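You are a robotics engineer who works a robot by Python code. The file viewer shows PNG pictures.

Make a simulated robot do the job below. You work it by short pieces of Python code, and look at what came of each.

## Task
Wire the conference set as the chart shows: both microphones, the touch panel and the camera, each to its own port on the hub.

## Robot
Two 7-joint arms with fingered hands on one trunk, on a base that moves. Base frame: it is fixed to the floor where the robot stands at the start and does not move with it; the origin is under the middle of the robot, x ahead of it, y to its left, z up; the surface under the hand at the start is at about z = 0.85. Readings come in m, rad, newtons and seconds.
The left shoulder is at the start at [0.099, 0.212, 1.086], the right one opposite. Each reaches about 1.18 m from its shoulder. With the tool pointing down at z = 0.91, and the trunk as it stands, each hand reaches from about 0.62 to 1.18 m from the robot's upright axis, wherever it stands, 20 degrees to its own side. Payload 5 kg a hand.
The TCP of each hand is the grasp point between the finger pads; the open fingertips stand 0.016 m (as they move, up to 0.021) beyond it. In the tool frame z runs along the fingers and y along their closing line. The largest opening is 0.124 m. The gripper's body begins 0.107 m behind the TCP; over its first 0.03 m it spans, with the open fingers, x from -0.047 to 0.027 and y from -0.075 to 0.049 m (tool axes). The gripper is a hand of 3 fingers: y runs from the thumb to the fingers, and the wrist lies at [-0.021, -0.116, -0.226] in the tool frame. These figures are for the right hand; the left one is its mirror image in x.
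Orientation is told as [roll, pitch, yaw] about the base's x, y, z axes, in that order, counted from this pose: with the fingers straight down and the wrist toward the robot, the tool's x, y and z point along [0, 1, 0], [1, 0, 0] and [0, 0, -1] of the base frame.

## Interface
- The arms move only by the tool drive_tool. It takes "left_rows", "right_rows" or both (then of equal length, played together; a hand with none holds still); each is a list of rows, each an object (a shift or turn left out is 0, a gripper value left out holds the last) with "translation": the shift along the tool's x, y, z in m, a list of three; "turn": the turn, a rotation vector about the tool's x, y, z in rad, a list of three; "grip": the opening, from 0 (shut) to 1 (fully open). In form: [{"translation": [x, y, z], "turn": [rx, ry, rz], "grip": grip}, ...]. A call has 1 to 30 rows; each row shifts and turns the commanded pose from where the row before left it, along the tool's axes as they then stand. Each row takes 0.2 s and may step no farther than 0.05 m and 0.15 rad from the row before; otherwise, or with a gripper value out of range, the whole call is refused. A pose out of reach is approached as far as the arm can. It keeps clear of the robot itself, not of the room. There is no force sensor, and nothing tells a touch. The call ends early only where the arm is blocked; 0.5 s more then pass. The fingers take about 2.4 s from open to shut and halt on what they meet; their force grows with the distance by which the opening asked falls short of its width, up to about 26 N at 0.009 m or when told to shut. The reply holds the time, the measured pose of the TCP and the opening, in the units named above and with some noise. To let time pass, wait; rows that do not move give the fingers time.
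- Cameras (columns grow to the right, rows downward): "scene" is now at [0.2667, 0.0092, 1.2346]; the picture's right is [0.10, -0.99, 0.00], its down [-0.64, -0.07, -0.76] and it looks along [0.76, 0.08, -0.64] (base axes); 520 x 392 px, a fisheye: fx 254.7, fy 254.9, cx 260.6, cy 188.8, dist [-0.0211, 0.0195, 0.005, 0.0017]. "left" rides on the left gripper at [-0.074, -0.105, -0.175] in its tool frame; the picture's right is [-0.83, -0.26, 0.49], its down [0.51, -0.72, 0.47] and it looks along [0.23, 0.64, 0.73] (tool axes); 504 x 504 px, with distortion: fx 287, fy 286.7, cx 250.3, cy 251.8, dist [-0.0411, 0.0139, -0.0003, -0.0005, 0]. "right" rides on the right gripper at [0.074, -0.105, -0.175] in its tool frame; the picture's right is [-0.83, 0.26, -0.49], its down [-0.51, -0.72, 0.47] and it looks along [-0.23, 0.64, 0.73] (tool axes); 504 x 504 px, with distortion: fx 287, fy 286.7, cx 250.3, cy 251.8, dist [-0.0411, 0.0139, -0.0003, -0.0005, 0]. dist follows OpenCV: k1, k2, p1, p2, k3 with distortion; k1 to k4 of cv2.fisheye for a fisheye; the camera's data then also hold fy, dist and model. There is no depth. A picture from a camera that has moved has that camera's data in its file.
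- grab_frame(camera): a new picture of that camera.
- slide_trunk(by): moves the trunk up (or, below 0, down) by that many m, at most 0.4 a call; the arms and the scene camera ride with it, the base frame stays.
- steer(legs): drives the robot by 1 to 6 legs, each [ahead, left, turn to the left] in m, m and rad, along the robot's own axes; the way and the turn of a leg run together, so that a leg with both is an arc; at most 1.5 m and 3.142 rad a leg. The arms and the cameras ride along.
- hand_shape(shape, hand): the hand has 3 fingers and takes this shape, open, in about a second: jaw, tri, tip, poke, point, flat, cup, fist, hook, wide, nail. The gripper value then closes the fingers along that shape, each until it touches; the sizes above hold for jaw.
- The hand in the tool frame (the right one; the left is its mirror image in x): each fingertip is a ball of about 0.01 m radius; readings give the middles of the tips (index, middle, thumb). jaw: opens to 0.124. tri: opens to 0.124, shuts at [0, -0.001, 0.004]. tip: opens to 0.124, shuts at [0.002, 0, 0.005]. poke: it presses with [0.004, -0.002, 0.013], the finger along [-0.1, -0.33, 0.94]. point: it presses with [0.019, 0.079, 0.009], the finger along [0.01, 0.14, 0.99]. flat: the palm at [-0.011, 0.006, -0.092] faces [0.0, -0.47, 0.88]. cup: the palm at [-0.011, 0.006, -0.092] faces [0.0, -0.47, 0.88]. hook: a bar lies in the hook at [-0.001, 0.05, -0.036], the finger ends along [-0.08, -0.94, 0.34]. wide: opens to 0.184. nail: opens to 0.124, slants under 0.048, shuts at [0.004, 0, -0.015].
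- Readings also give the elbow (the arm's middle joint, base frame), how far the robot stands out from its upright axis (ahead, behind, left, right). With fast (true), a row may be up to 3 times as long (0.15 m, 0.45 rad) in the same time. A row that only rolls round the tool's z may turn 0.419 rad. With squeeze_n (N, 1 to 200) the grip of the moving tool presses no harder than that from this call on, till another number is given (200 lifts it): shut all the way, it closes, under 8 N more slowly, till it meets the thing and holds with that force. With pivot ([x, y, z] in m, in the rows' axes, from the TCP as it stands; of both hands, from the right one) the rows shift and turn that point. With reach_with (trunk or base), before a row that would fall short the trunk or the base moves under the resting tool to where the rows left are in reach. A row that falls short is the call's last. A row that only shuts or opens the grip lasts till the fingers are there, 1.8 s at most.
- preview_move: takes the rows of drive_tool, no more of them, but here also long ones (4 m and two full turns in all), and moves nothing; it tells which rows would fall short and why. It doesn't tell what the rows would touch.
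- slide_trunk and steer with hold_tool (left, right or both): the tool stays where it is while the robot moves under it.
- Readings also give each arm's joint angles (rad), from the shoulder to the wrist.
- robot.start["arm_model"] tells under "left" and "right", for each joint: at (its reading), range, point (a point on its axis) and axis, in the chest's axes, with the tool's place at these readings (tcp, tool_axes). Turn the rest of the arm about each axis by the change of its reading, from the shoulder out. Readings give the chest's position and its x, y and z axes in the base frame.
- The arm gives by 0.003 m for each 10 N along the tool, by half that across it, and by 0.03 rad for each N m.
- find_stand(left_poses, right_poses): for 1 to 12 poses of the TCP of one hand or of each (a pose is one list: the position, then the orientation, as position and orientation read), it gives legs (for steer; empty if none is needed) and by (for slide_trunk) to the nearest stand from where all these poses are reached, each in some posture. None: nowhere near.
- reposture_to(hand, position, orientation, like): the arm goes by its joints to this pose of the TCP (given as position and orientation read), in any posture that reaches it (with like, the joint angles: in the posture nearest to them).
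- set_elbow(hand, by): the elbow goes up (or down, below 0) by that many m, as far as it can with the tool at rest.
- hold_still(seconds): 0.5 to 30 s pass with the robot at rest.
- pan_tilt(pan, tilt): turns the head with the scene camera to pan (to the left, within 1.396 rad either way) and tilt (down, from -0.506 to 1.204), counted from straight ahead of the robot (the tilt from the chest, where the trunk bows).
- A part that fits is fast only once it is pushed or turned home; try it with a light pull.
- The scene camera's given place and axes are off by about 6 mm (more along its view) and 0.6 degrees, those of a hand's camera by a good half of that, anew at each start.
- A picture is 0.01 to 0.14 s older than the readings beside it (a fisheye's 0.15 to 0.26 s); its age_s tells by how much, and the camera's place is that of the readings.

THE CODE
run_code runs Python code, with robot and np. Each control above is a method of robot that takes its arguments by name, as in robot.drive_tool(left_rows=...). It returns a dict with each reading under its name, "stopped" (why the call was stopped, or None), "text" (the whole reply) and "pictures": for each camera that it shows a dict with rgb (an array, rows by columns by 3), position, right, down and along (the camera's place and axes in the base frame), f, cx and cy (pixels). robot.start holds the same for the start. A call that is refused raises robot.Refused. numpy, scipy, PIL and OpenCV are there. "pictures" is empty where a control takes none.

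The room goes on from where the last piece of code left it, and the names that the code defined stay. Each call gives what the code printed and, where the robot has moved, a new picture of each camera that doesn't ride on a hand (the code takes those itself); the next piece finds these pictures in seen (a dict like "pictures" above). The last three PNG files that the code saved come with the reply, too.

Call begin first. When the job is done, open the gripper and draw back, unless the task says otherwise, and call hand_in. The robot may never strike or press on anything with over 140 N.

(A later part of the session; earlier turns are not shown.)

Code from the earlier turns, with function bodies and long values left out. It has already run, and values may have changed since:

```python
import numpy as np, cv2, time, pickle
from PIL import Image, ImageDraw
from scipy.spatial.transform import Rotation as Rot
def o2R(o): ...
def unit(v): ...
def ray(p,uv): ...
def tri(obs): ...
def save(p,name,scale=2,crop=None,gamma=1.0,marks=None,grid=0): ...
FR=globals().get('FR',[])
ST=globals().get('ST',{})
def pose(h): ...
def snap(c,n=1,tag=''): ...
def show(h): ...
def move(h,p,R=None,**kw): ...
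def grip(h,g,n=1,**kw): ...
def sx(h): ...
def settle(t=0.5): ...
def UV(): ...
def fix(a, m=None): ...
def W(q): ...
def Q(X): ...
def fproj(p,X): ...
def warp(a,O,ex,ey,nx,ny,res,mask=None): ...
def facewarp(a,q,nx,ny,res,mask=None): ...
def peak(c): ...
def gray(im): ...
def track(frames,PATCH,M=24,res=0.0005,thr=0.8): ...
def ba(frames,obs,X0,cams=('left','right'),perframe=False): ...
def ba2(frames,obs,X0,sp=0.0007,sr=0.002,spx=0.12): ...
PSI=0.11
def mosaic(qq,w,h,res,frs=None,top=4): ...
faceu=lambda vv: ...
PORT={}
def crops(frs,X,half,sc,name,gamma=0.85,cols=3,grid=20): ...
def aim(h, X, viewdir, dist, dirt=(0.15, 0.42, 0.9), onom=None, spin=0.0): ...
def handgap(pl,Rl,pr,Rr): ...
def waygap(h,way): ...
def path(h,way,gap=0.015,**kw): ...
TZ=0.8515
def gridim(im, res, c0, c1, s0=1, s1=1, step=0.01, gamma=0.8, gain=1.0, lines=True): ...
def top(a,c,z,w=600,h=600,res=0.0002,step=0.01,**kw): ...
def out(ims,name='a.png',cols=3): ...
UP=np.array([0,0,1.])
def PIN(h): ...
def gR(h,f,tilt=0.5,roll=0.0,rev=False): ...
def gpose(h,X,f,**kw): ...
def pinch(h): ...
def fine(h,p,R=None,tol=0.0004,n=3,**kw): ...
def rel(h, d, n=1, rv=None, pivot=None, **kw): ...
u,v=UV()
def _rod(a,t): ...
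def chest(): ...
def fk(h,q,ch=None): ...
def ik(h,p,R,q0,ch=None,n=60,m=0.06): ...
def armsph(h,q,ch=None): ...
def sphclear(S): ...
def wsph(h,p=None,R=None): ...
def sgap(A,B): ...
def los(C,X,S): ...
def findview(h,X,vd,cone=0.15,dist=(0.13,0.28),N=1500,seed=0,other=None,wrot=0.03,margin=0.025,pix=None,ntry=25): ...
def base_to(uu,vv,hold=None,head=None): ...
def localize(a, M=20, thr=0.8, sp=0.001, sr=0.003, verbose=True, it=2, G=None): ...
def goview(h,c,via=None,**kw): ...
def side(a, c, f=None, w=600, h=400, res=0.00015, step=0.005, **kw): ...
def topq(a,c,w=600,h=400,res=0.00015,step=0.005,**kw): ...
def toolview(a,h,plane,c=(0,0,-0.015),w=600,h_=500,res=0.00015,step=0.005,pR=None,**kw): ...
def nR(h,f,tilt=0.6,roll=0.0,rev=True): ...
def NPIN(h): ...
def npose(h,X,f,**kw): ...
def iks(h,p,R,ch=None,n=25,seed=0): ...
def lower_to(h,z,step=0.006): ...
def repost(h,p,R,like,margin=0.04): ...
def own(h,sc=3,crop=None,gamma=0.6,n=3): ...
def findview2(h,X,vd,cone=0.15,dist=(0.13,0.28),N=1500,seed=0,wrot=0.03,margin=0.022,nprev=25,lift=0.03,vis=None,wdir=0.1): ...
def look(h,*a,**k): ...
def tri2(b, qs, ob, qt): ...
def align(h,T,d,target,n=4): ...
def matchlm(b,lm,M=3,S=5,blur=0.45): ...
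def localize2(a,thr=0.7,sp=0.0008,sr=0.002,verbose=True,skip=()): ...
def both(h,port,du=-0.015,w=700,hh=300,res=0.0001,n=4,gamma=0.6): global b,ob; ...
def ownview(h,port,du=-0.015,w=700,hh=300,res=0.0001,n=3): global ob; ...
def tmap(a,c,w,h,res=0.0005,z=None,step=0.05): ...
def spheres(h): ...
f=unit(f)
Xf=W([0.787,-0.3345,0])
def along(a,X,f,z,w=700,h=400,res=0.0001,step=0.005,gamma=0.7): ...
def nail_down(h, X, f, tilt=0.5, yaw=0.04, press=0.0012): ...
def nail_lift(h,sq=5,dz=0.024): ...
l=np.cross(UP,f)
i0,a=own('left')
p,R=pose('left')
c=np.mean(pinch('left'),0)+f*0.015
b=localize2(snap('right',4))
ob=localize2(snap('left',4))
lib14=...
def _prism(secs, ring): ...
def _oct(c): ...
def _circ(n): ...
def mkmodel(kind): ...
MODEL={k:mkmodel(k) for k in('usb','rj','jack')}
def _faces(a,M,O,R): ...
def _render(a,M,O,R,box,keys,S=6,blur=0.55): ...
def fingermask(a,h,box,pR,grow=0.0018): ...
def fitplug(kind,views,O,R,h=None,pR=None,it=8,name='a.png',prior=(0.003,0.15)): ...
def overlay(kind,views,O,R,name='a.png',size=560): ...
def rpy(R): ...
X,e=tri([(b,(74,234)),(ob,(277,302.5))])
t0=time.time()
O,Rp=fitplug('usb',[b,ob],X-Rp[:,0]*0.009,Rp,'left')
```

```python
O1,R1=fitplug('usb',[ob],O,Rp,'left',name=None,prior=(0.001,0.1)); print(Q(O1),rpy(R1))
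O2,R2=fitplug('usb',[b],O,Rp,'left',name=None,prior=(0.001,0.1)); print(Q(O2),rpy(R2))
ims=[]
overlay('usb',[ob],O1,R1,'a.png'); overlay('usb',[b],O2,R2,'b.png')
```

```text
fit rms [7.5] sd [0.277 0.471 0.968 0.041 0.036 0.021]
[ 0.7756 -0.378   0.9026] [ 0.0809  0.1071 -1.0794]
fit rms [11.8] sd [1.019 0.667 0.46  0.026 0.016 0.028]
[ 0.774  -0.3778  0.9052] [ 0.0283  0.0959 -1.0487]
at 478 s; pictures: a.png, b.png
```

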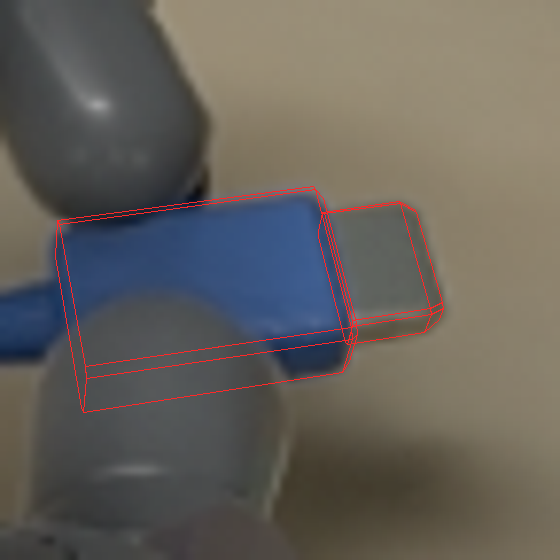

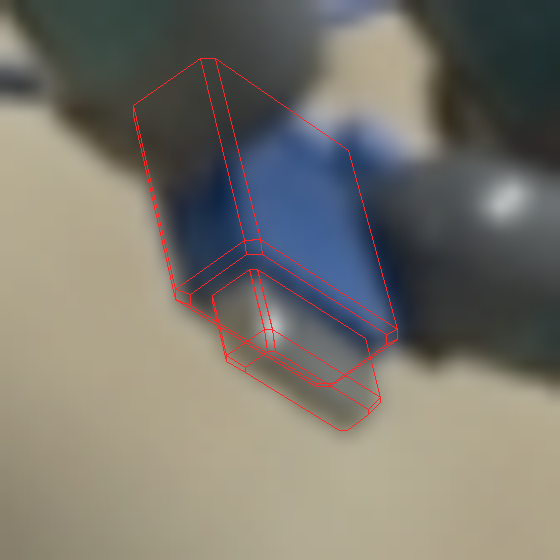

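```python
lib14=lib14.replace("_prism([(-0.025,0.008,0.00425),(-0.0007,0.008,0.00425),(0,0.0073,0.0036)],_oct(0.0008))","_prism([(-0.025,0.008,0.004),(-0.0009,0.008,0.004),(0,0.0071,0.0031)],_oct(0.001))")
open('lib14.py','w').write(lib14); exec(lib14)
lib15=r'''
HOLD={}
def RT():
    u,v=UV(); return np.c_[u,v,UP]
def sethold(h,kind,O,R):
    p,Ra=pose(h); HOLD.update(h=h,kind=kind,O=Ra.T@(O-p),R=Ra.T@R); print('in hand',np.round(HOLD['O']*1e3,1),np.round(HOLD['R'][:,0],3))
def plugnow():
    p,Ra=pose(HOLD['h']); return p+Ra@HOLD['O'],Ra@HOLD['R']
def tipnow():
    O,R=plugnow(); return O+R[:,0]*MODEL[HOLD['kind']]['L']
def toolfor(port,gap,roll=0.0,off=(0,0)):
    u,v=UV(); Rp=Rot.from_rotvec(u*roll).as_matrix()@RT(); O=W(PORT[port]+[0,off[0],off[1]])-u*(gap+MODEL[HOLD['kind']]['L']); R=Rp@HOLD['R'].T; return O-R@HOLD['O'],R
def measure(port,name='a.png',prior=(0.002,0.1),store=True):
    global b,ob
    h=HOLD['h']; oh='left' if h=='right' else 'right'
    b=localize2(snap(oh,4),verbose=False); ob=localize2(snap(h,4),verbose=False); O,R=plugnow()
    O,R=fitplug(HOLD['kind'],[b,ob],O,R,h,name=name,prior=prior,it=6)
    T=O+R[:,0]*MODEL[HOLD['kind']]['L']; print('nlm',b['nlm'],ob['nlm'],'tip-port mm',np.round((Q(T)-PORT[port])*1e3,2),'rpy',np.round(rpy(R),3),'| by arm',np.round((Q(tipnow())-PORT[port])*1e3,2),np.round(rpy(plugnow()[1]),3))
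    if store: sethold(h,HOLD['kind'],O,R)
    return O,R
def both(port,du=-0.012,w=600,hh=300,res=0.0001,n=4,gamma=0.6,draw=True):
    global b,ob
    h=HOLD['h']; oh='left' if h=='right' else 'right'; u,v=UV()
    b=localize2(snap(oh,n),verbose=False); ob=localize2(snap(h,n),verbose=False); c=W(PORT[port])+u*du
    print('nlm',b['nlm'],ob['nlm'],'tip-port by arm',np.round((Q(tipnow())-PORT[port])*1e3,1),np.round(rpy(plugnow()[1]),3),'port',np.round(PORT[port]*1e3,1),'w',ST[h+'_grip_width'],'los',np.round(Q(unit(c-b['position'])),2),np.round(Q(unit(c-ob['position'])),2))
    ims=[side(b,c,gamma=gamma,w=w,h=hh,res=res,lines=not draw),topq(ob,c,gamma=gamma,w=w,h=hh,res=res,lines=not draw)]
    for k,(im,a) in enumerate(zip(ims,(b,ob))):
        s=1 if (k==1 or (b['position']-c)@v<0) else -1
        x=int(round((w-1)/2-s*du/res)); im[hh//2,::4]=(0,255,0); im[hh//2-30:hh//2+30:3,x]=(0,255,0)
        if draw:
            # outline of the metal part as it would lie when centred, at the present depth
            M=MODEL[HOLD['kind']]; T=tipnow(); O=W([Q(T)[0]-M['L'],PORT[port][1],PORT[port][2]]); R=RT()
            P=np.vstack([f[0] for f in M['parts'][1]])@R.T+O; nrm=v if k==0 else UP; d=P-a['position']; X=a['position']+d*(((c-a['position'])@nrm)/(d@nrm))[:,None]
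            xy=np.c_[s*(X-c)@u/res+(w-1)/2,-(X-c)@(UP if k==0 else v)/res+(hh-1)/2]
            cv2.polylines(im,[cv2.convexHull(np.round(xy).astype(np.int32))],True,(255,60,60),1)
    return ims
def ownview(port,du=-0.02,w=600,hh=300,res=0.0001,n=3):
    global ob
    h=HOLD['h']; u,v=UV(); ob=localize2(snap(h,n),verbose=False); c=W(PORT[port])+u*du
    print('tip-port by arm',np.round((Q(tipnow())-PORT[port])*1e3,1),'w',ST[h+'_grip_width'],'nlm',ob['nlm'])
    im=topq(ob,c,gamma=0.6,w=w,h=hh,res=res); im[::3,int(round((w-1)/2-du/res))]=(0,255,0); return im
'''
open('lib15.py','w').write(lib15); exec(lib15)
O,Rp=fitplug('usb',[b,ob],O,Rp,'left',name=None); print(rpy(Rp)); sethold('left','usb',O,Rp)
pi,Ri=toolfor('dcam',0.025)
path('left',[(pi-u*0.02+UP*0.01,Ri),(pi,Ri)],step=0.012,rot=0.07); settle(0.7); show('left')
O,Rp=measure('dcam')
```

```text
fit rms [12.0, 8.0] sd [0.083 0.109 0.106 0.021 0.011 0.013]
[ 0.0588  0.0804 -1.0891]
in hand [-15.8  -3.4  -0. ] [-0.834 -0.065  0.548]
left at [ 0.8832 -0.2631  0.882 ] err mm [-0.4  1.5  1.6] rot [ 0.006 -0.002  0.006] w 0.009 clear 0.028 ('camera', 5)
left p [ 0.8835 -0.2632  0.8817] o [-0.58, 0.057, 1.752] w 0.009 q [-0.719, 2.358, 1.14, 1.812, 0.958, -1.627, 2.916] elb [0.4586, -0.0949, 1.1865] t 483.1
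fit rms [32.9, 10.1] sd [0.112 0.354 0.512 0.029 0.021 0.016]
nlm 9 18 tip-port mm [-23.73   2.44  -0.55] rpy [-0.091 -0.034  0.017] | by arm [-24.93   1.44   1.39] [ 0.006 -0.002  0.006]
in hand [-15.7  -2.5   2.5] [-0.851 -0.056  0.521]
at 483 s; pictures: scene, a.png
```

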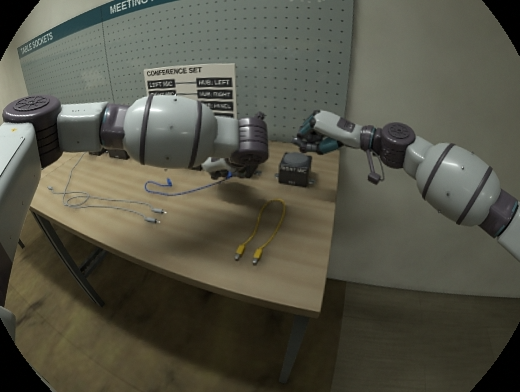

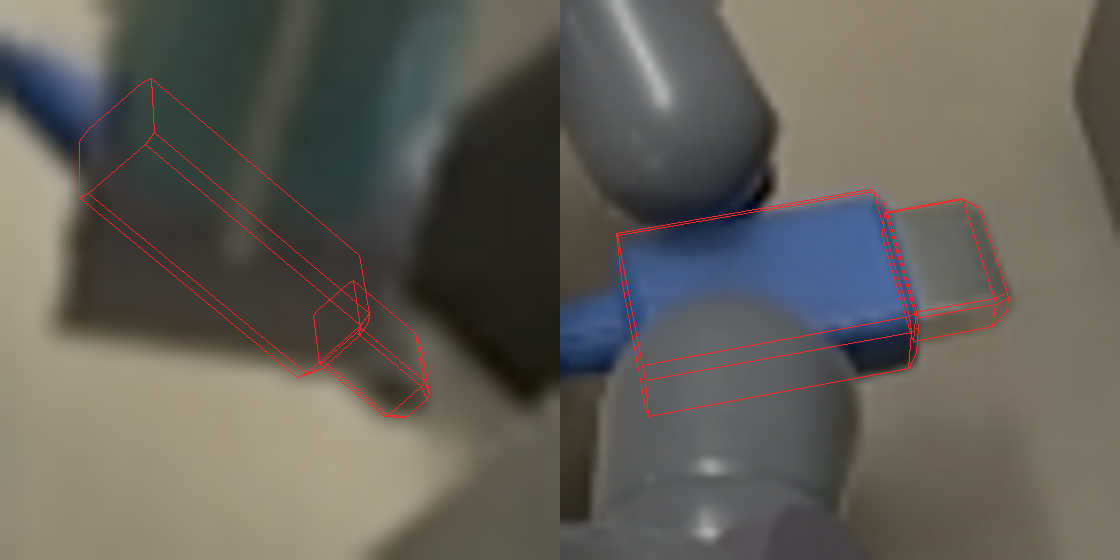

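```python
OLD=dict(HOLD)
f1=FR[121]; pl,Rl=np.array(f1['st']['left_position']),o2R(f1['st']['left_orientation'])
Oa,Ra_=fitplug('usb',[localize2(FR[120],verbose=False),localize2(FR[121],verbose=False)],pl+Rl@np.array([-0.0158,-0.0034,0.0]),Rot.from_euler('xyz',[0.05,0.08,-1.089+PSI]).as_matrix(),'left',pR=(pl,Rl),name=None)
HOLD.update(O=Rl.T@(Oa-pl),R=Rl.T@Ra_); print(HOLD)
i1=np.array(save(FR[121],None,8,crop=(210,275,290,335),gamma=0.7)); i2=np.array(save(ob,None,8,crop=(210,275,290,335),gamma=0.7))
out([i1,i2],'b.png')
look('right',W(PORT['dcam'])-u*0.02,W([0.08,1,-0.33]),dist=(0.3,0.5),cone=0.08,N=2000,wdir=0.4)
out(both('dcam',du=-0.035,w=800,hh=350))
```

```text
fit rms [11.9, 8.2] sd [0.086 0.115 0.123 0.022 0.013 0.014]
{'h': 'left', 'kind': 'usb', 'O': array([-0.0159, -0.0034, -0.    ]), 'R': array([[-0.8316, -0.0874, -0.5485],
       [-0.0647,  0.9961, -0.0606],
       [ 0.5516, -0.0149, -0.834 ]])}
view d=0.440 w [ 0.16  0.94 -0.3 ] pix [147. 110.] p [ 0.976  -0.6408  1.0055] o [-0.88 -0.33  1.78] q [-0.91  2.55  1.5   1.43  2.1  -0.29 -1.37] [200, 0, 0, 0]
arm clear 0.202 [-0.867, 2.553, 1.424, 1.424, 2.269, -0.255, -1.501]
nlm 19 18 tip-port by arm [-25.    0.2   1.2] [0.003 0.002 0.006] port [ 896.6 -361.9  889.2] w 0.009 los [ 0.12  0.95 -0.3 ] [ 0.18  0.45 -0.87]
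at 485 s; pictures: scene, b.png, a.png
```

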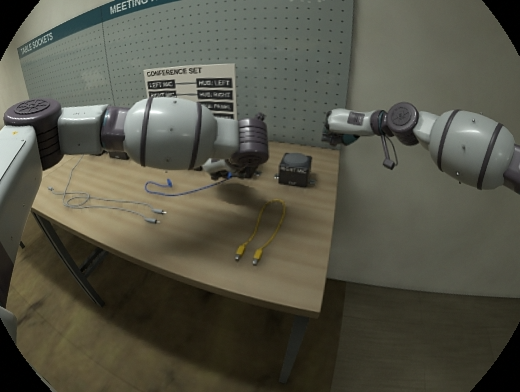

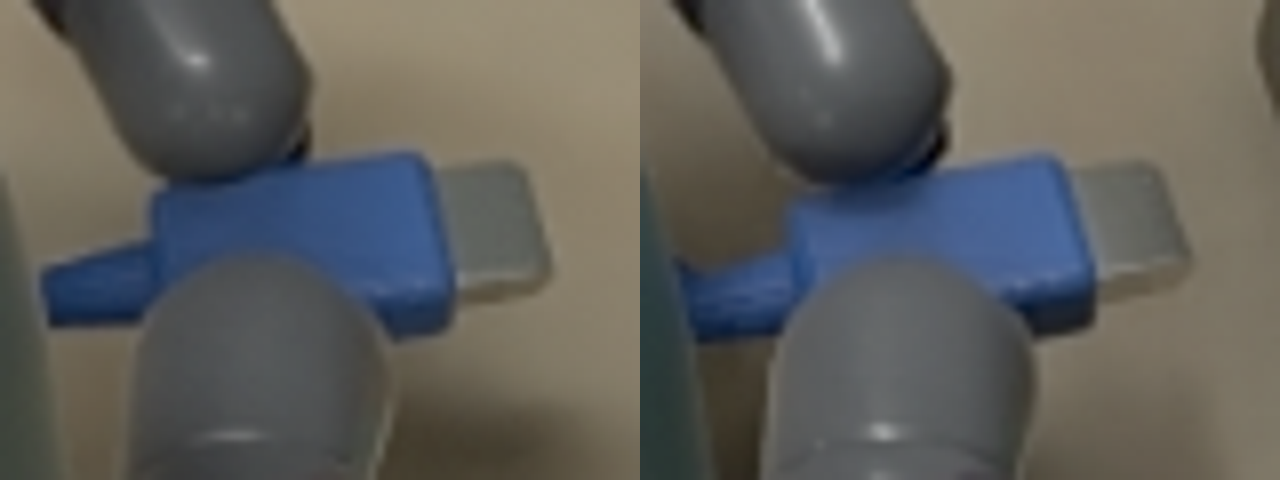

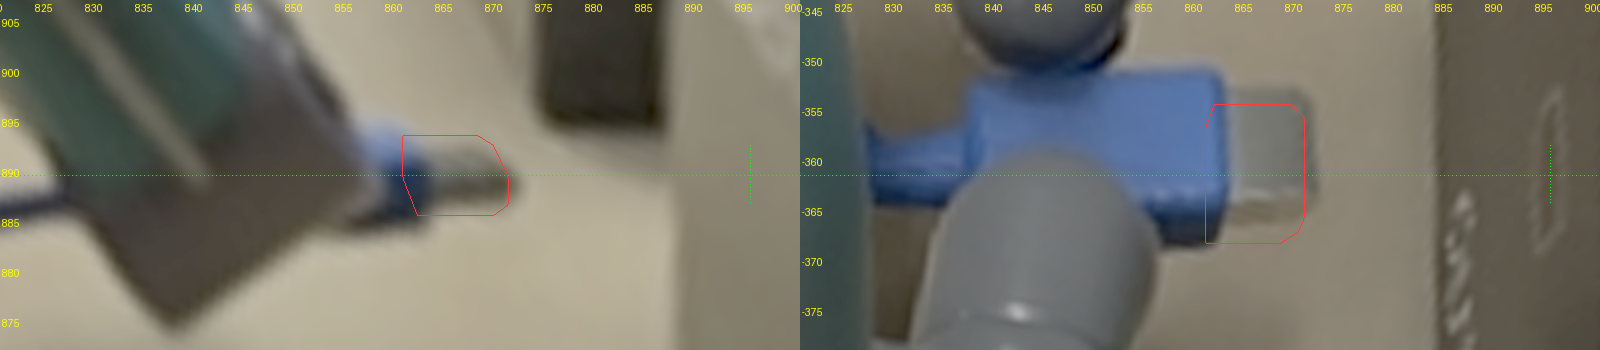

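```python
lib14=lib14.replace("Pw=np.diag([1/prior[0]]*3+[1/prior[1]]*3); ","Pw=np.diag(np.r_[np.ones(3)/prior[0],np.ones(3)/np.array(prior[1])]); ")
open('lib14.py','w').write(lib14); exec(lib14)
O,Rp=measure('dcam',prior=(0.002,[0.002,0.1,0.1]),store=False)
```

```text
fit rms [6.2, 8.7] sd [0.109 0.206 0.324 0.006 0.028 0.017]
nlm 19 18 tip-port mm [-23.9    2.7   -0.35] rpy [ 0.    -0.012  0.036] | by arm [-24.96   0.21   1.18] [0.003 0.002 0.006]
at 485 s; pictures: a.png
```

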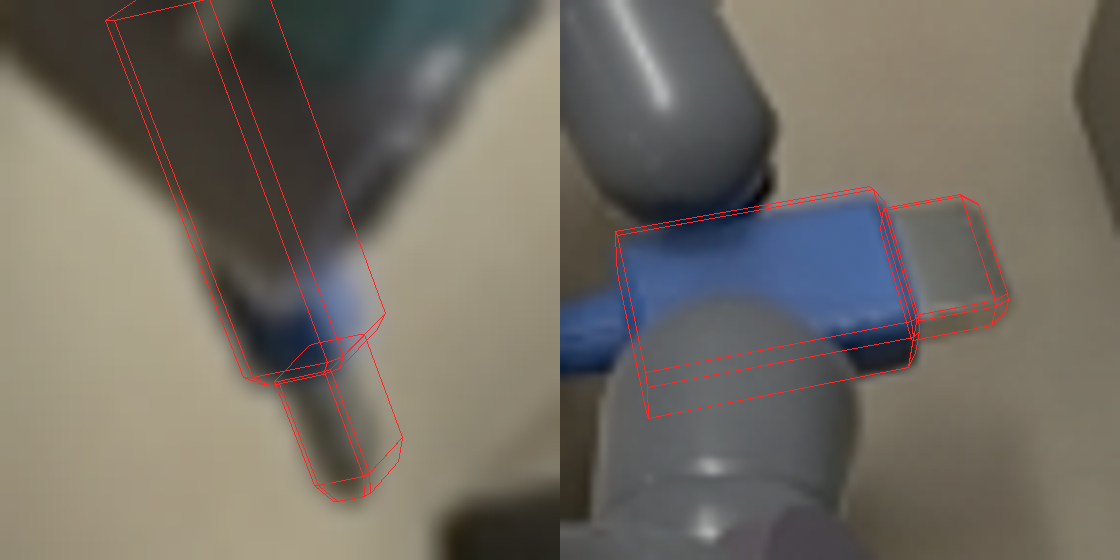

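```python
def setby(port,gap,dv,dz,r,p_,y):
    R=RT()@Rot.from_euler('xyz',[r,p_,y]).as_matrix(); T=W(PORT[port]+[-gap,dv,dz]); sethold(HOLD['h'],HOLD['kind'],T-R[:,0]*MODEL[HOLD['kind']]['L'],R)
def goto_gap(port,gap,roll=0.0,n=None,off=(0,0)):
    h=HOLD['h']; p,R=toolfor(port,gap,roll,off); p0,Ra=pose(h); d=p-p0; rv=Rot.from_matrix(R@Ra.T).as_rotvec()
    rel(h,d,n=n or max(2,int(np.ceil(np.linalg.norm(d)/0.004))),rv=rv); settle(0.6)
setby('dcam',0.024,0.0022,0.0001,0.0,-0.04,0.022)
goto_gap('dcam',0.003)
out(both('dcam'))
```

```text
in hand [-16.   -1.6   1.7] [-0.855 -0.051  0.516]
nlm 18 14 tip-port by arm [-3.5  0.9 -0.6] [-0.001  0.002  0.002] port [ 896.6 -361.9  889.2] w 0.0083 los [ 0.17  0.94 -0.3 ] [ 0.16  0.46 -0.88]
at 488 s; pictures: scene, a.png
```

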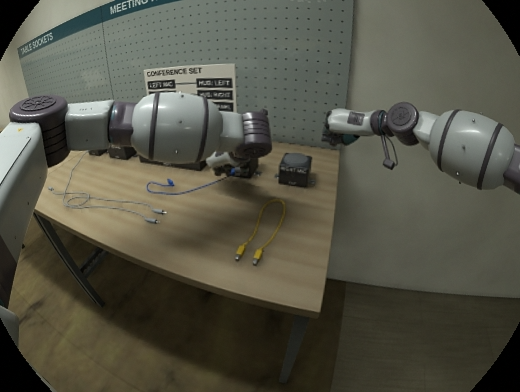

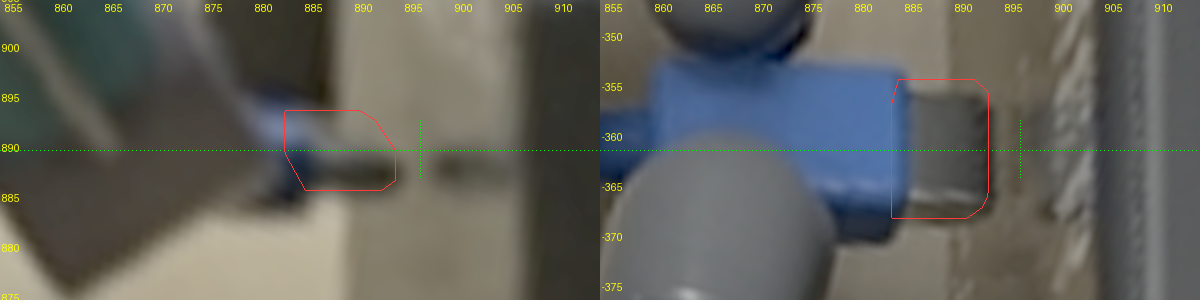

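```python
rel('left',W([0.0015,0.0007,0.0003]),n=2,rv=[0,0,0.02],pivot=tipnow()); settle(0.6)
out(both('dcam'))
```

```text
nlm 18 15 tip-port by arm [-2.3  2.4 -0.1] [-0.005  0.003  0.014] port [ 896.6 -361.9  889.2] w 0.0083 los [ 0.17  0.94 -0.3 ] [ 0.15  0.45 -0.88]
at 489 s; pictures: scene, a.png
```

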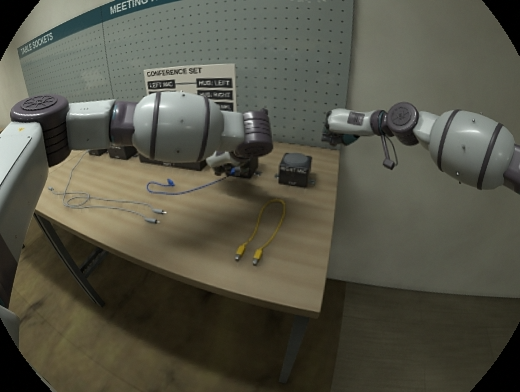

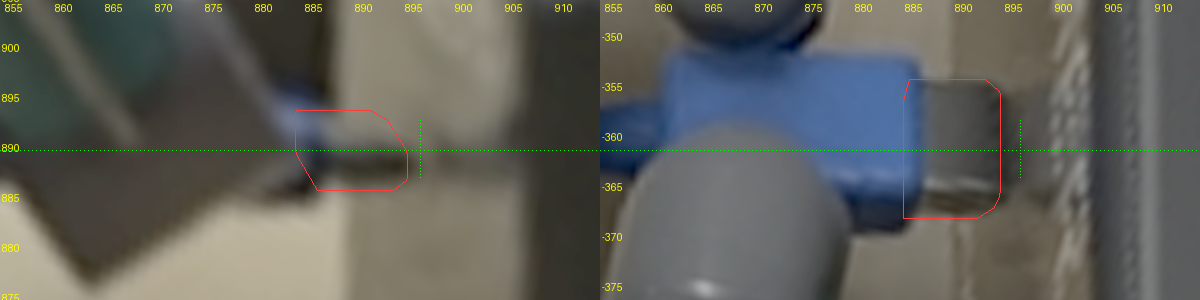

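```python
grip('left',0.0,n=1,squeeze_n=14)
rel('left',W([0.005,0,-0.0003]),n=5); settle(0.6)
out(both('dcam'))
```

```text
left width 0.0083 tips [[-0.0061, 0.0129, -0.0139], [0.0128, -0.0025, -0.0703], [-0.0029, -0.0172, -0.0162]]
nlm 17 14 tip-port by arm [ 1.6  2.3 -1. ] [-0.001  0.001  0.012] port [ 896.6 -361.9  889.2] w 0.0075 los [ 0.17  0.94 -0.3 ] [ 0.13  0.46 -0.88]
at 492 s; pictures: scene, a.png
```

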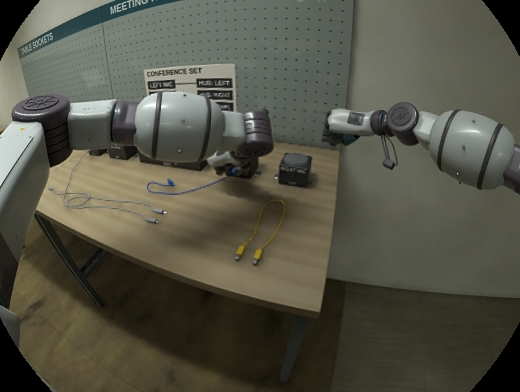

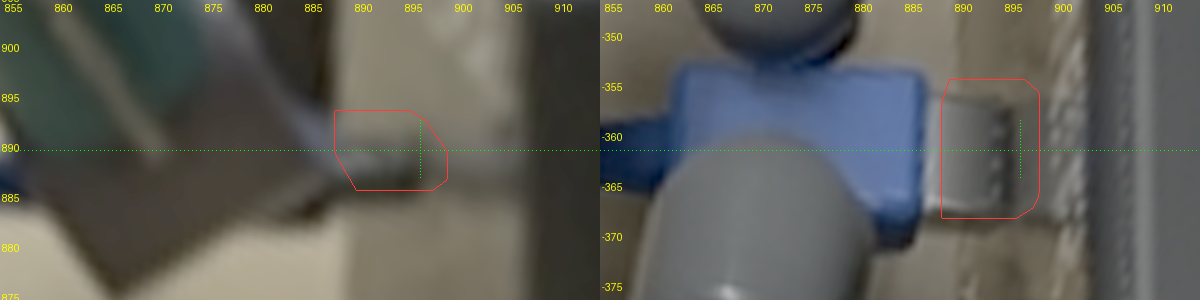

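```python
rel('left',W([-0.006,0,0]),n=3); settle(0.6); ims=both('dcam'); out(ims,'b.png')
i3=np.array(save(ob,None,8,crop=(210,275,290,335),gamma=0.7)); out([i2,i3],'c.png')
p,R=pose('left'); Rf=Rot.from_rotvec([0,0,-1.0]).as_matrix()@R
path('left',[(p-u*0.03,R),(p+W([-0.06,-0.02,0.02]),Rf)],step=0.012,rot=0.08); settle(0.6)
O,Rp=measure('dcam',store=False,prior=(0.003,0.15))
```

```text
nlm 18 15 tip-port by arm [-3.2  1.9 -1. ] [-0.005  0.001  0.013] port [ 896.6 -361.9  889.2] w 0.0065 los [ 0.17  0.94 -0.3 ] [ 0.15  0.46 -0.88]
left at [ 0.8462 -0.2897  0.9007] err mm [-0.4 -0.9 -0.7] rot [-0.001  0.001  0.008] w 0.0078 clear 0.017 ('camera', 5)
fit rms [13.7, 7.1] sd [0.097 0.107 0.097 0.014 0.01  0.014]
nlm 19 16 tip-port mm [-74.53 -37.49  17.97] rpy [-0.105  0.021 -0.907] | by arm [-73.98 -38.9   18.62] [-0.006 -0.002 -0.978]
at 498 s; pictures: scene, b.png, c.png, a.png
```

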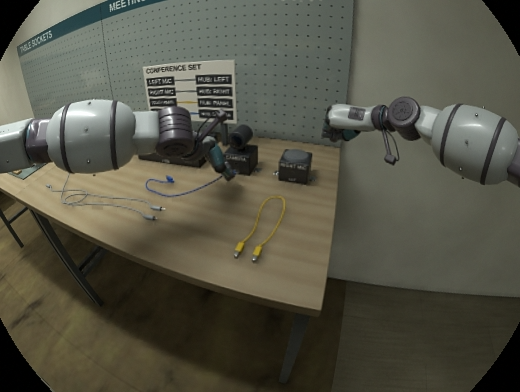

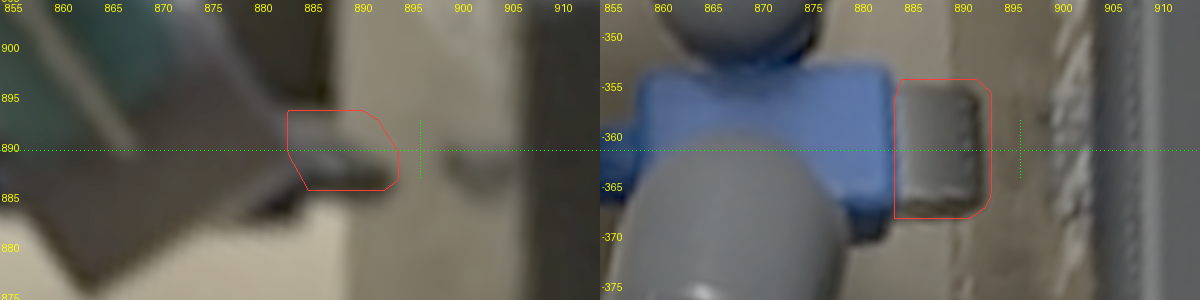

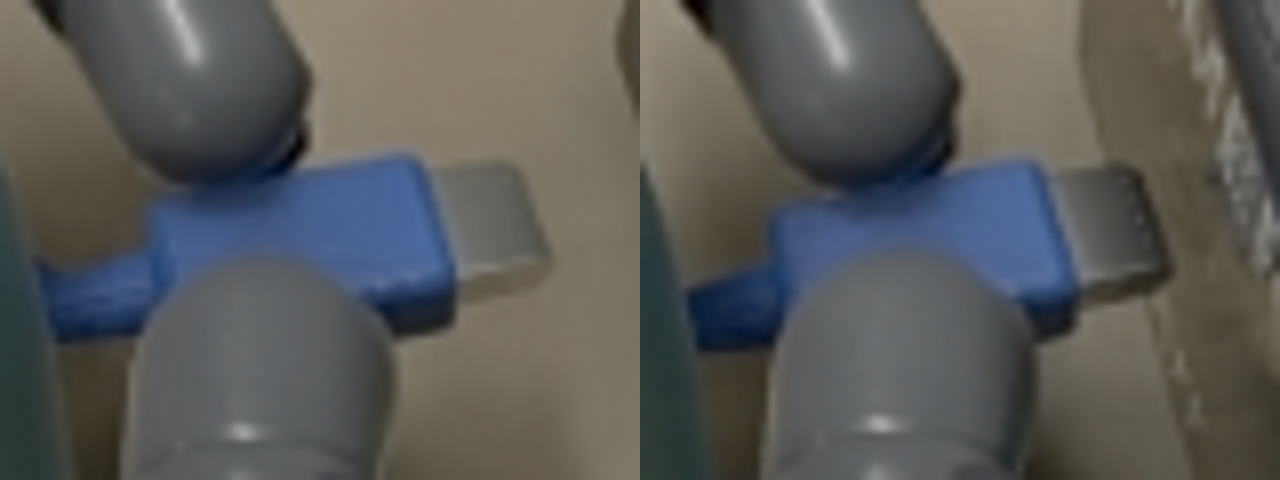

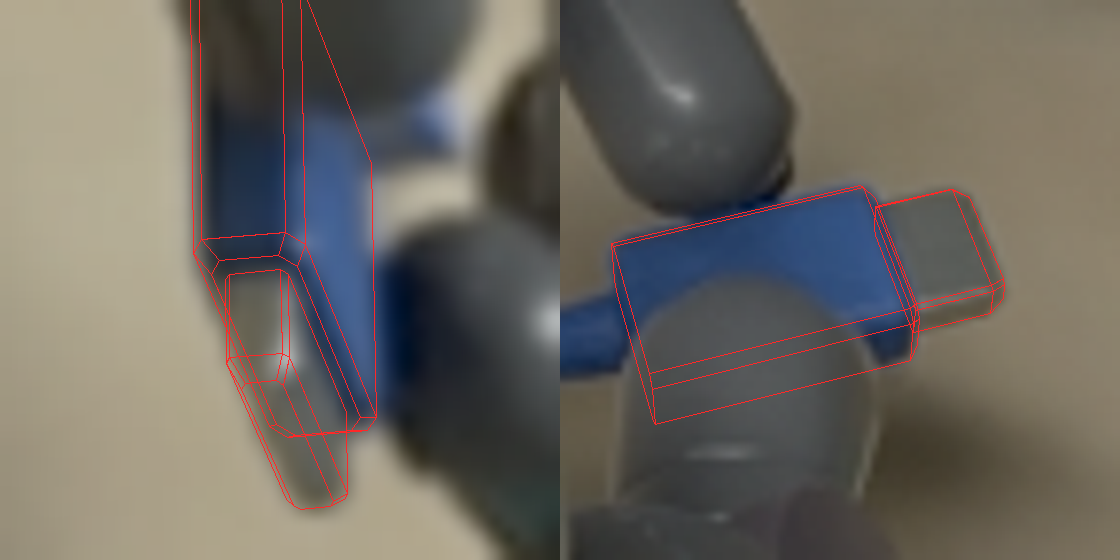

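```python
Ocur,Rcur=O,Rp
lib14=lib14.replace("return np.c_[A,A[:,0]*v['i'],A[:,0]*v['j']][v['m']]","return np.c_[A,A[:,:1]*v['B']][v['m']]")
lib14=lib14.replace("            V.append(dict(a=a,","            i=i.ravel();j=j.ravel(); Bg=np.c_[i,j]\n            if hats and a['cam']==h:\n                ii,jj=np.meshgrid(np.arange(box[0],box[2]),np.arange(box[1],box[3])); uu=Q(onplane(a,np.c_[ii.ravel(),jj.ravel()].astype(float),O[2]))[:,0]-Q(O)[0]\n                Bg=np.c_[j,np.array([np.maximum(0,1-np.abs(uu-k)/0.002) for k in np.arange(-0.006,M['L']+0.005,0.002)]).T]\n            V.append(dict(B=Bg,a=a,")
lib14=lib14.replace("it=8,name='a.png',","it=8,name='a.png',hats=False,")
open('lib14.py','w').write(lib14); exec(lib14)
def stpose(a,h): return np.array(a['st'][h+'_position']),o2R(a['st'][h+'_orientation'])
def withst(a,fn):
    keep=dict(ST); ST.update(a['st'])
    try: return fn()
    finally: ST.clear(); ST.update(keep)
f=unit(W([0.47,-0.88,0])); Rq=np.c_[f,np.cross(UP,f),UP]
for i in(116,117,118,119):
    a=fix(FR[i]); O1,R1=withst(a,lambda:fitplug('usb',[a],Xf+f*0.001-np.cross(UP,f)*0.002+UP*(TZ+0.004+(0.024 if i==119 else 0)),Rq,'left',name='a.png' if i==117 else None,prior=(0.001,[0.2,0.03,0.2]))); print(i,np.round(Q(O1)*1e3,1),np.round(rpy(R1),3))
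O1,R1=fitplug('usb',[ob],Ocur,Rcur,'left',name=None,prior=(0.0005,[0.2,0.03,0.2])); print(rpy(R1),rpy(Rcur))
```

```text
fit rms [6.1] sd [0.312 0.377 0.844 0.021 0.023 0.011]
116 [ 787.9 -336.5  852.8] [ 0.084  0.041 -1.049]
fit rms [9.5] sd [0.233 0.478 0.831 0.019 0.021 0.013]
117 [ 787.9 -337.5  854.8] [ 0.053  0.062 -1.036]
fit rms [11.0] sd [0.127 0.847 0.492 0.02  0.018 0.019]
118 [ 783.8 -338.8  855.8] [-0.512 -0.114 -1.206]
fit rms [9.3] sd [0.104 0.785 0.513 0.02  0.016 0.018]
119 [ 784.6 -338.1  876.2] [-0.468 -0.058 -1.127]
fit rms [6.9] sd [0.232 0.435 0.778 0.036 0.031 0.02 ]
[-0.0305  0.0226 -0.8819] [-0.1051  0.021  -0.9067]
at 498 s; pictures: a.png
```

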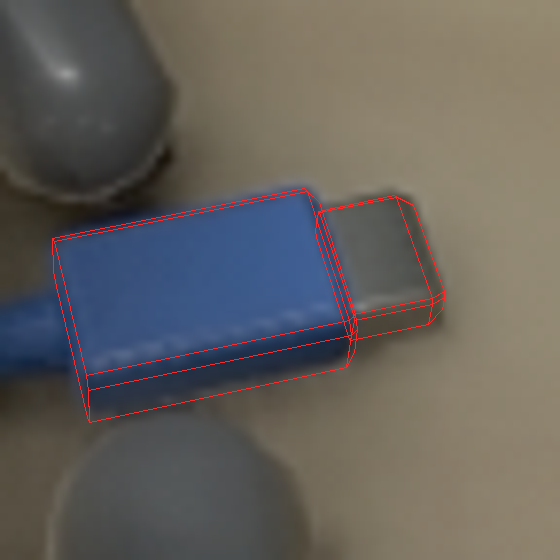

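```python
sethold('left','usb',Ocur,Rcur)
for a0 in FR[121:]:
    if a0['cam']!='left': continue
    a=fix(a0); p_,R_=stpose(a,'left'); O1=p_+R_@HOLD['O']; R1=R_@HOLD['R']
    for k in range(2): O1,R1=withst(a,lambda:fitplug('usb',[a],O1,R1,'left',name=None,hats=True,it=4,prior=(0.002,[0.2,0.02,0.2])))
    print(a0['id'],'u %.1f'%(Q(O1)[0]*1e3),'in hand',np.round(R_.T@(O1-p_)*1e3,1),'rpy',np.round(rpy(R1)-[0.07,0,0],3))
```

```text
in hand [-14.5  -1.8   1.3] [-0.846  0.021  0.533]
fit rms [6.8] sd [0.164 0.544 0.829 0.03  0.028 0.018]
fit rms [6.8] sd [0.165 0.436 0.673 0.034 0.029 0.019]
121 u 774.2 in hand [-16.1  -3.7   1.3] rpy [-0.081  0.084 -1.123]
fit rms [10.5] sd [0.321 0.88  1.102 0.025 0.028 0.023]
fit rms [9.9] sd [0.175 0.57  0.844 0.024 0.028 0.02 ]
123 u 866.8 in hand [-13.8   0.6  11.2] rpy [-0.19  -0.127  0.054]
fit rms [9.8] sd [0.269 0.673 0.992 0.026 0.029 0.021]
fit rms [9.4] sd [0.283 0.731 1.109 0.025 0.031 0.02 ]
125 u 866.4 in hand [-14.1   1.6  10. ] rpy [-0.17  -0.066  0.06 ]
fit rms [9.7] sd [0.234 0.526 0.765 0.023 0.03  0.022]
fit rms [9.2] sd [0.254 0.732 1.108 0.027 0.031 0.02 ]
127 u 866.5 in hand [-14.    1.9  10.5] rpy [-0.174 -0.078  0.061]
fit rms [10.6] sd [0.269 1.021 1.132 0.019 0.024 0.022]
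fit rms [8.9] sd [0.228 0.798 1.15  0.02  0.024 0.017]
129 u 887.2 in hand [-14.2   0.8  11. ] rpy [-0.218 -0.054  0.01 ]
fit rms [13.2] sd [0.625 1.378 1.548 0.019 0.027 0.027]
fit rms [10.2] sd [0.362 0.792 1.159 0.023 0.029 0.022]
131 u 889.0 in hand [-13.8   1.8  12.9] rpy [-0.197  0.016  0.065]
fit rms [15.1] sd [0.471 1.649 1.184 0.026 0.022 0.027]
fit rms [13.5] sd [0.444 1.479 0.759 0.023 0.015 0.022]
133 u 889.4 in hand [-8.9  4.4 14.6] rpy [-0.704  0.068  0.12 ]
fit rms [15.0] sd [0.264 1.956 1.335 0.036 0.019 0.025]
fit rms [12.6] sd [0.36  1.757 0.8   0.025 0.017 0.03 ]
135 u 886.3 in hand [-11.1   4.   14.2] rpy [-0.76  -0.033  0.059]
fit rms [7.5] sd [0.259 0.669 1.039 0.036 0.029 0.021]
fit rms [7.6] sd [0.251 0.505 0.878 0.035 0.028 0.018]
137 u 816.6 in hand [-14.4  -1.9   2.1] rpy [-0.106  0.042 -0.888]
at 498 s; pictures: none, as the robot has not moved
```

```python
ref=FR[137]
pi,Ri=toolfor('dcam',0.02)
path('left',[(pi-u*0.02+UP*0.008,Ri),(pi,Ri)],step=0.01,rot=0.06); settle(0.5); show('left')
goto_gap('dcam',0.003)
ims=both('dcam'); out(ims)
def cmp(a,b_,name='b.png'):
    cr=(210,275,290,335) if a['cam']=='left' else (211,275,291,335)
    out([np.array(save(x,None,8,crop=cr,gamma=0.7,grid=10)) for x in(a,b_)],name)
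cmp(ref,ob)
```

```text
left at [ 0.8902 -0.2639  0.8837] err mm [ 1.2 -0.3  1. ] rot [ 0.007 -0.001 -0.008] w 0.0078 clear 0.023 ('camera', 3)
left p [ 0.8901 -0.264   0.884 ] o [-0.562, -0.052, 1.648] w 0.0078 q [-0.688, 2.374, 1.107, 1.819, 0.899, -1.632, 2.81] elb [0.4642, -0.098, 1.1879] t 502.4
nlm 18 22 tip-port by arm [-2.9  0.9 -1.4] [-0.004 -0.002  0.009] port [ 896.6 -361.9  889.2] w 0.0078 los [ 0.17  0.94 -0.3 ] [ 0.2   0.53 -0.82]
at 504 s; pictures: scene, a.png, b.png
```

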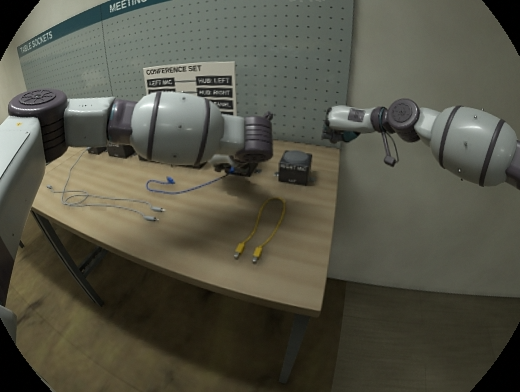

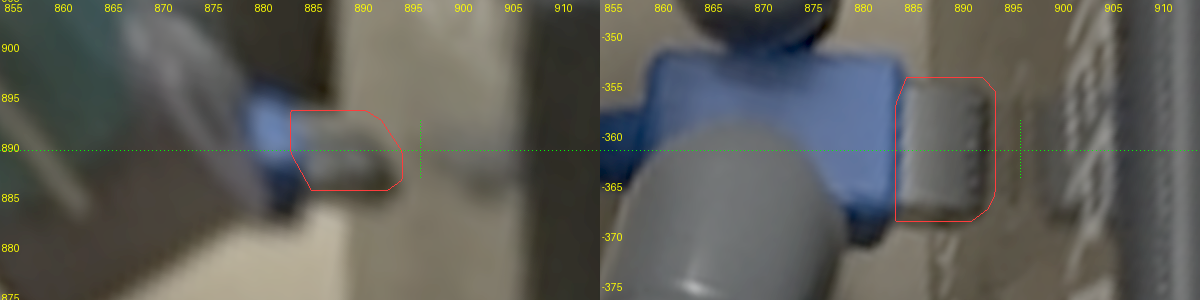

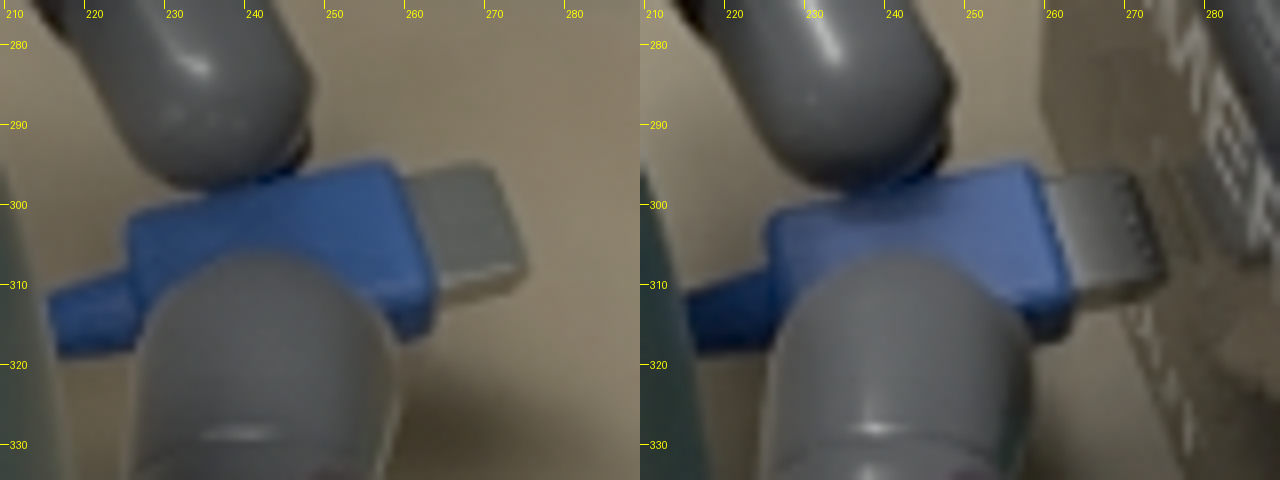

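```python
rel('left',W([0.0015,0.0,0.001]),n=2,rv=-u*0.02+UP*0.015,pivot=tipnow()); settle(0.6)
out(both('dcam',w=400,hh=240,du=-0.008,res=0.0001))
```

```text
nlm 17 23 tip-port by arm [-1.8  0.6  0.5] [-0.018  0.004  0.019] port [ 896.6 -361.9  889.2] w 0.0078 los [ 0.18  0.94 -0.3 ] [ 0.2   0.51 -0.83]
at 505 s; pictures: scene, a.png
```

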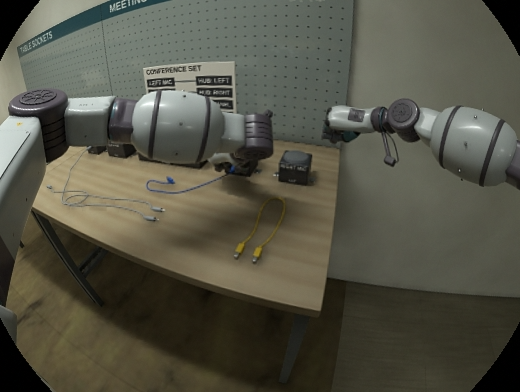

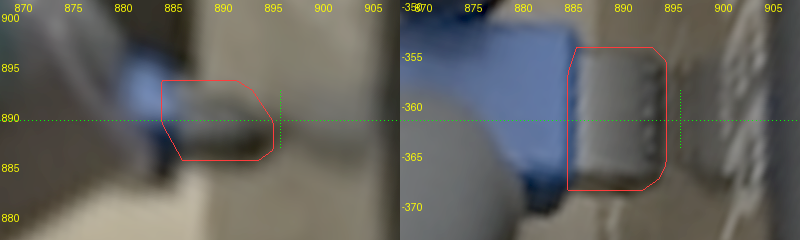

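```python
ims=[]
for k in range(3):
    rel('left',u*0.0015,n=2); settle(0.6); ims+=both('dcam',w=400,hh=240,du=-0.008)
out(ims,cols=2)
```

```text
nlm 17 23 tip-port by arm [-1.   1.4  0.8] [-0.018  0.004  0.019] port [ 896.6 -361.9  889.2] w 0.0078 los [ 0.18  0.94 -0.3 ] [ 0.2   0.51 -0.83]
nlm 17 24 tip-port by arm [ 0.7 -0.1  0.2] [-0.018  0.003  0.019] port [ 896.6 -361.9  889.2] w 0.0071 los [ 0.18  0.94 -0.3 ] [ 0.19  0.52 -0.83]
nlm 17 23 tip-port by arm [3.5 0.3 0.7] [-0.018  0.003  0.021] port [ 896.6 -361.9  889.2] w 0.0068 los [ 0.18  0.94 -0.3 ] [ 0.19  0.52 -0.83]
at 510 s; pictures: scene, a.png
```

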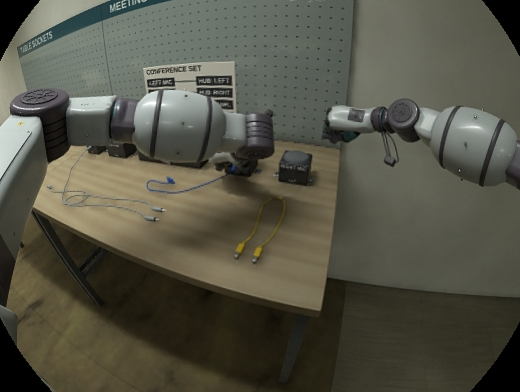

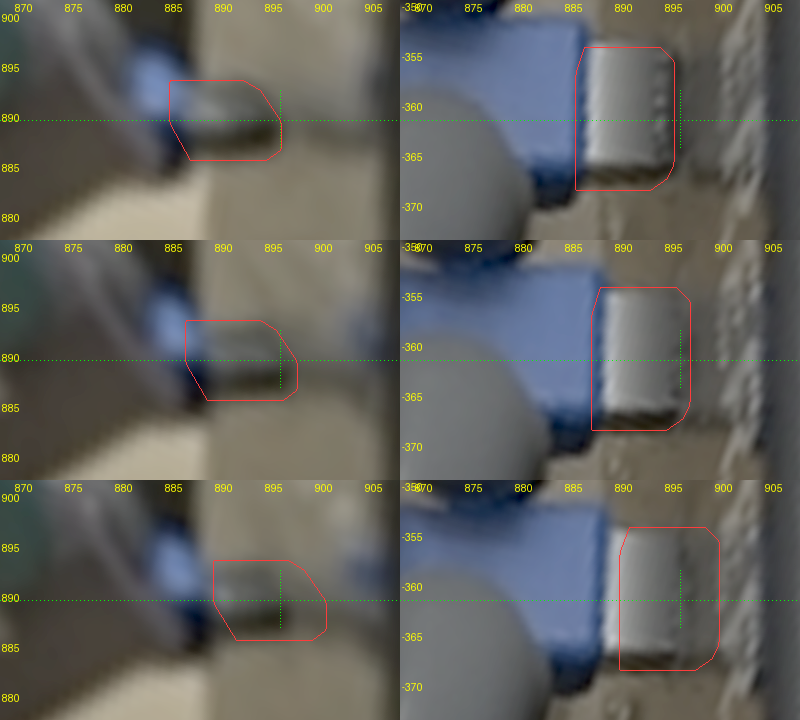

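```python
ims=[]
T=W(PORT['dcam'])
for rv,d in((-u*0.07,-UP*0.0005),(u*0.14,0*UP),(-u*0.07,0*UP)):
    rel('left',d,n=3,rv=rv,pivot=T); settle(0.5); ims+=both('dcam',w=400,hh=240,du=-0.008)
out(ims,cols=2); cmp(ref,ob)
```

```text
nlm 16 18 tip-port by arm [4.  0.8 0.8] [-0.09   0.001  0.024] port [ 896.6 -361.9  889.2] w 0.0074 los [ 0.18  0.94 -0.3 ] [ 0.19  0.46 -0.87]
nlm 17 26 tip-port by arm [ 1.  -1.2  0.3] [ 0.051 -0.     0.019] port [ 896.6 -361.9  889.2] w 0.0069 los [ 0.18  0.94 -0.3 ] [ 0.19  0.58 -0.8 ]
nlm 17 22 tip-port by arm [ 1.3 -1.1  0.3] [-0.017 -0.002  0.02 ] port [ 896.6 -361.9  889.2] w 0.0072 los [ 0.18  0.94 -0.3 ] [ 0.19  0.52 -0.83]
at 515 s; pictures: scene, a.png, b.png
```

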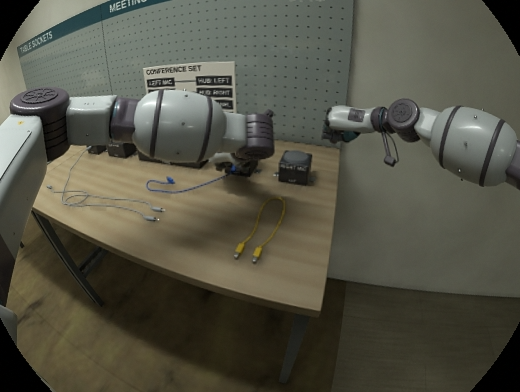

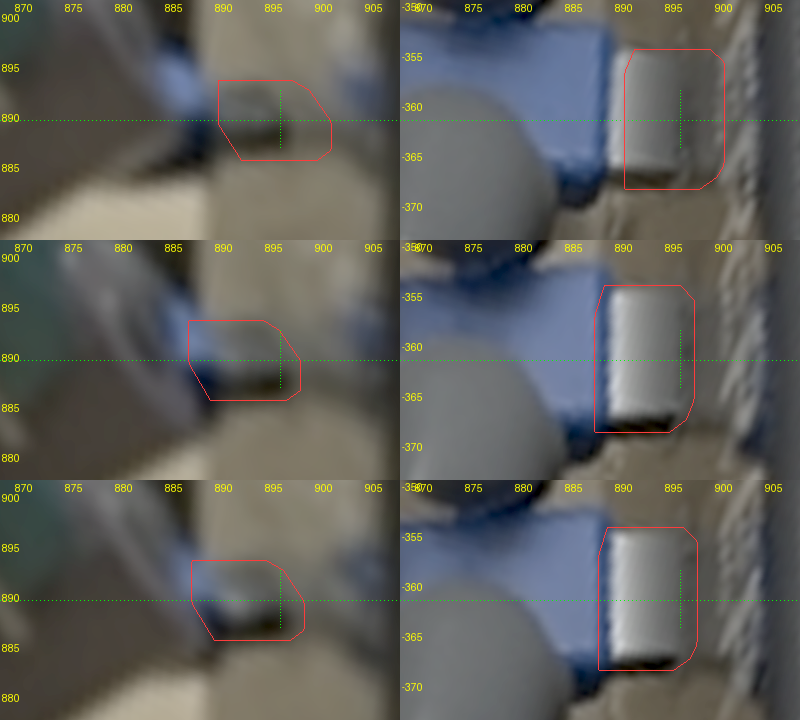

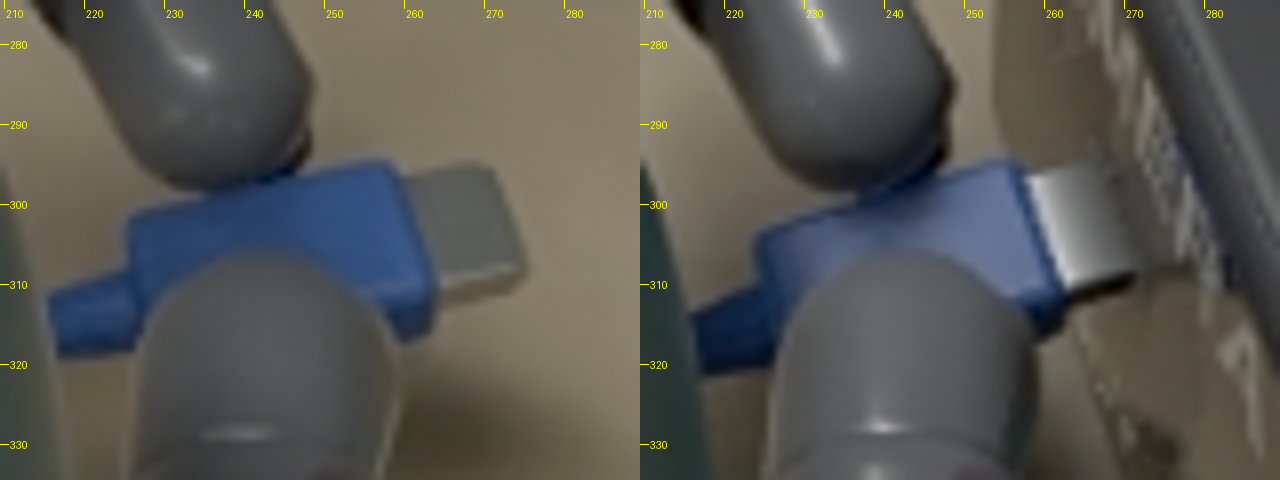

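```python
rel('left',-u*0.012,n=4); settle()
p,R=pose('right'); move('right',p+W([-0.1,-0.08,0.05]))
p,R=pose('left'); Rf=Rot.from_rotvec([0,0,-1.5]).as_matrix()@R
path('left',[(p-u*0.03,R),(W([0.77,-0.44,0.97]),Rf)],step=0.012,rot=0.08); settle(0.6); show('left')
base_to(0.0,-0.56,'left'); show('left'); show('right')
O,Rp=plugnow(); print(Q(O),rpy(Rp))
look('right',O,-Rp[:,0]+UP*0.0,dist=(0.11,0.3),cone=0.18,N=2500)
O,Rp=measure('dcam',store=False,prior=(0.003,0.15)); print(np.linalg.norm(b['position']-O),Rp.T@unit(b['position']-O))
crops([b],O,45,10,'b.png',cols=1,gamma=0.6)
```

```text
right at [ 0.9492 -0.6191  1.0553] err mm [-0.9  0.3 -0.3] rot [ 0.    -0.001 -0.   ] w 0.0 clear 0.083 ('rmic', 2)
left at [ 0.8145 -0.3524  0.9705] err mm [0.9 0.4 0.5] rot [-0.008  0.004  0.005] w 0.007 clear 0.023 ('camera', 0)
left p [ 0.8144 -0.3523  0.9705] o [-0.57, -0.02, 0.184] w 0.007 q [-0.454, 1.991, 1.045, 1.969, 1.452, -0.623, 1.175] elb [0.2986, 0.001, 1.1981] t 523.9
base [ 0.     -0.5625  0.    ] 0.106
left p [ 0.8139 -0.3491  0.9682] o [-0.569, -0.019, 0.179] w 0.007 q [-0.489, 2.159, 1.086, 2.023, 1.23, -0.651, 1.527] elb [0.3599, 0.0712, 1.2198] t 526.7
right p [ 0.939  -0.5132  1.0546] o [-0.883, -0.331, 1.785] w 0.0 q [-0.63, 2.306, 1.262, 1.759, 2.234, -0.211, -1.349] elb [0.5423, -1.0544, 1.2033] t 526.7
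[ 0.7696 -0.4494  0.9749] [-0.0257 -0.0076 -1.4806]
view d=0.173 w [0.   1.   0.02] pix [144.  74.] p [ 0.9294 -0.4775  0.9939] o [-0.91 -0.63  1.86] q [-1.13  2.54  1.72  1.53  2.5  -0.18 -1.76] [5, 0, 0, 1]
arm clear 0.091 [-1.164, 2.543, 1.768, 1.529, 2.354, -0.202, -1.649]
fit rms [16.5, 11.4] sd [0.08  0.037 0.04  0.004 0.004 0.005]
nlm 20 6 tip-port mm [-126.88  -96.5    85.59] rpy [ 0.006 -0.055 -1.479] | by arm [-126.25  -96.31   85.94] [-0.026 -0.008 -1.481]
0.17132664024905972 [ 0.9948 -0.0742 -0.0704]
at 530 s; pictures: scene, a.png, b.png
```

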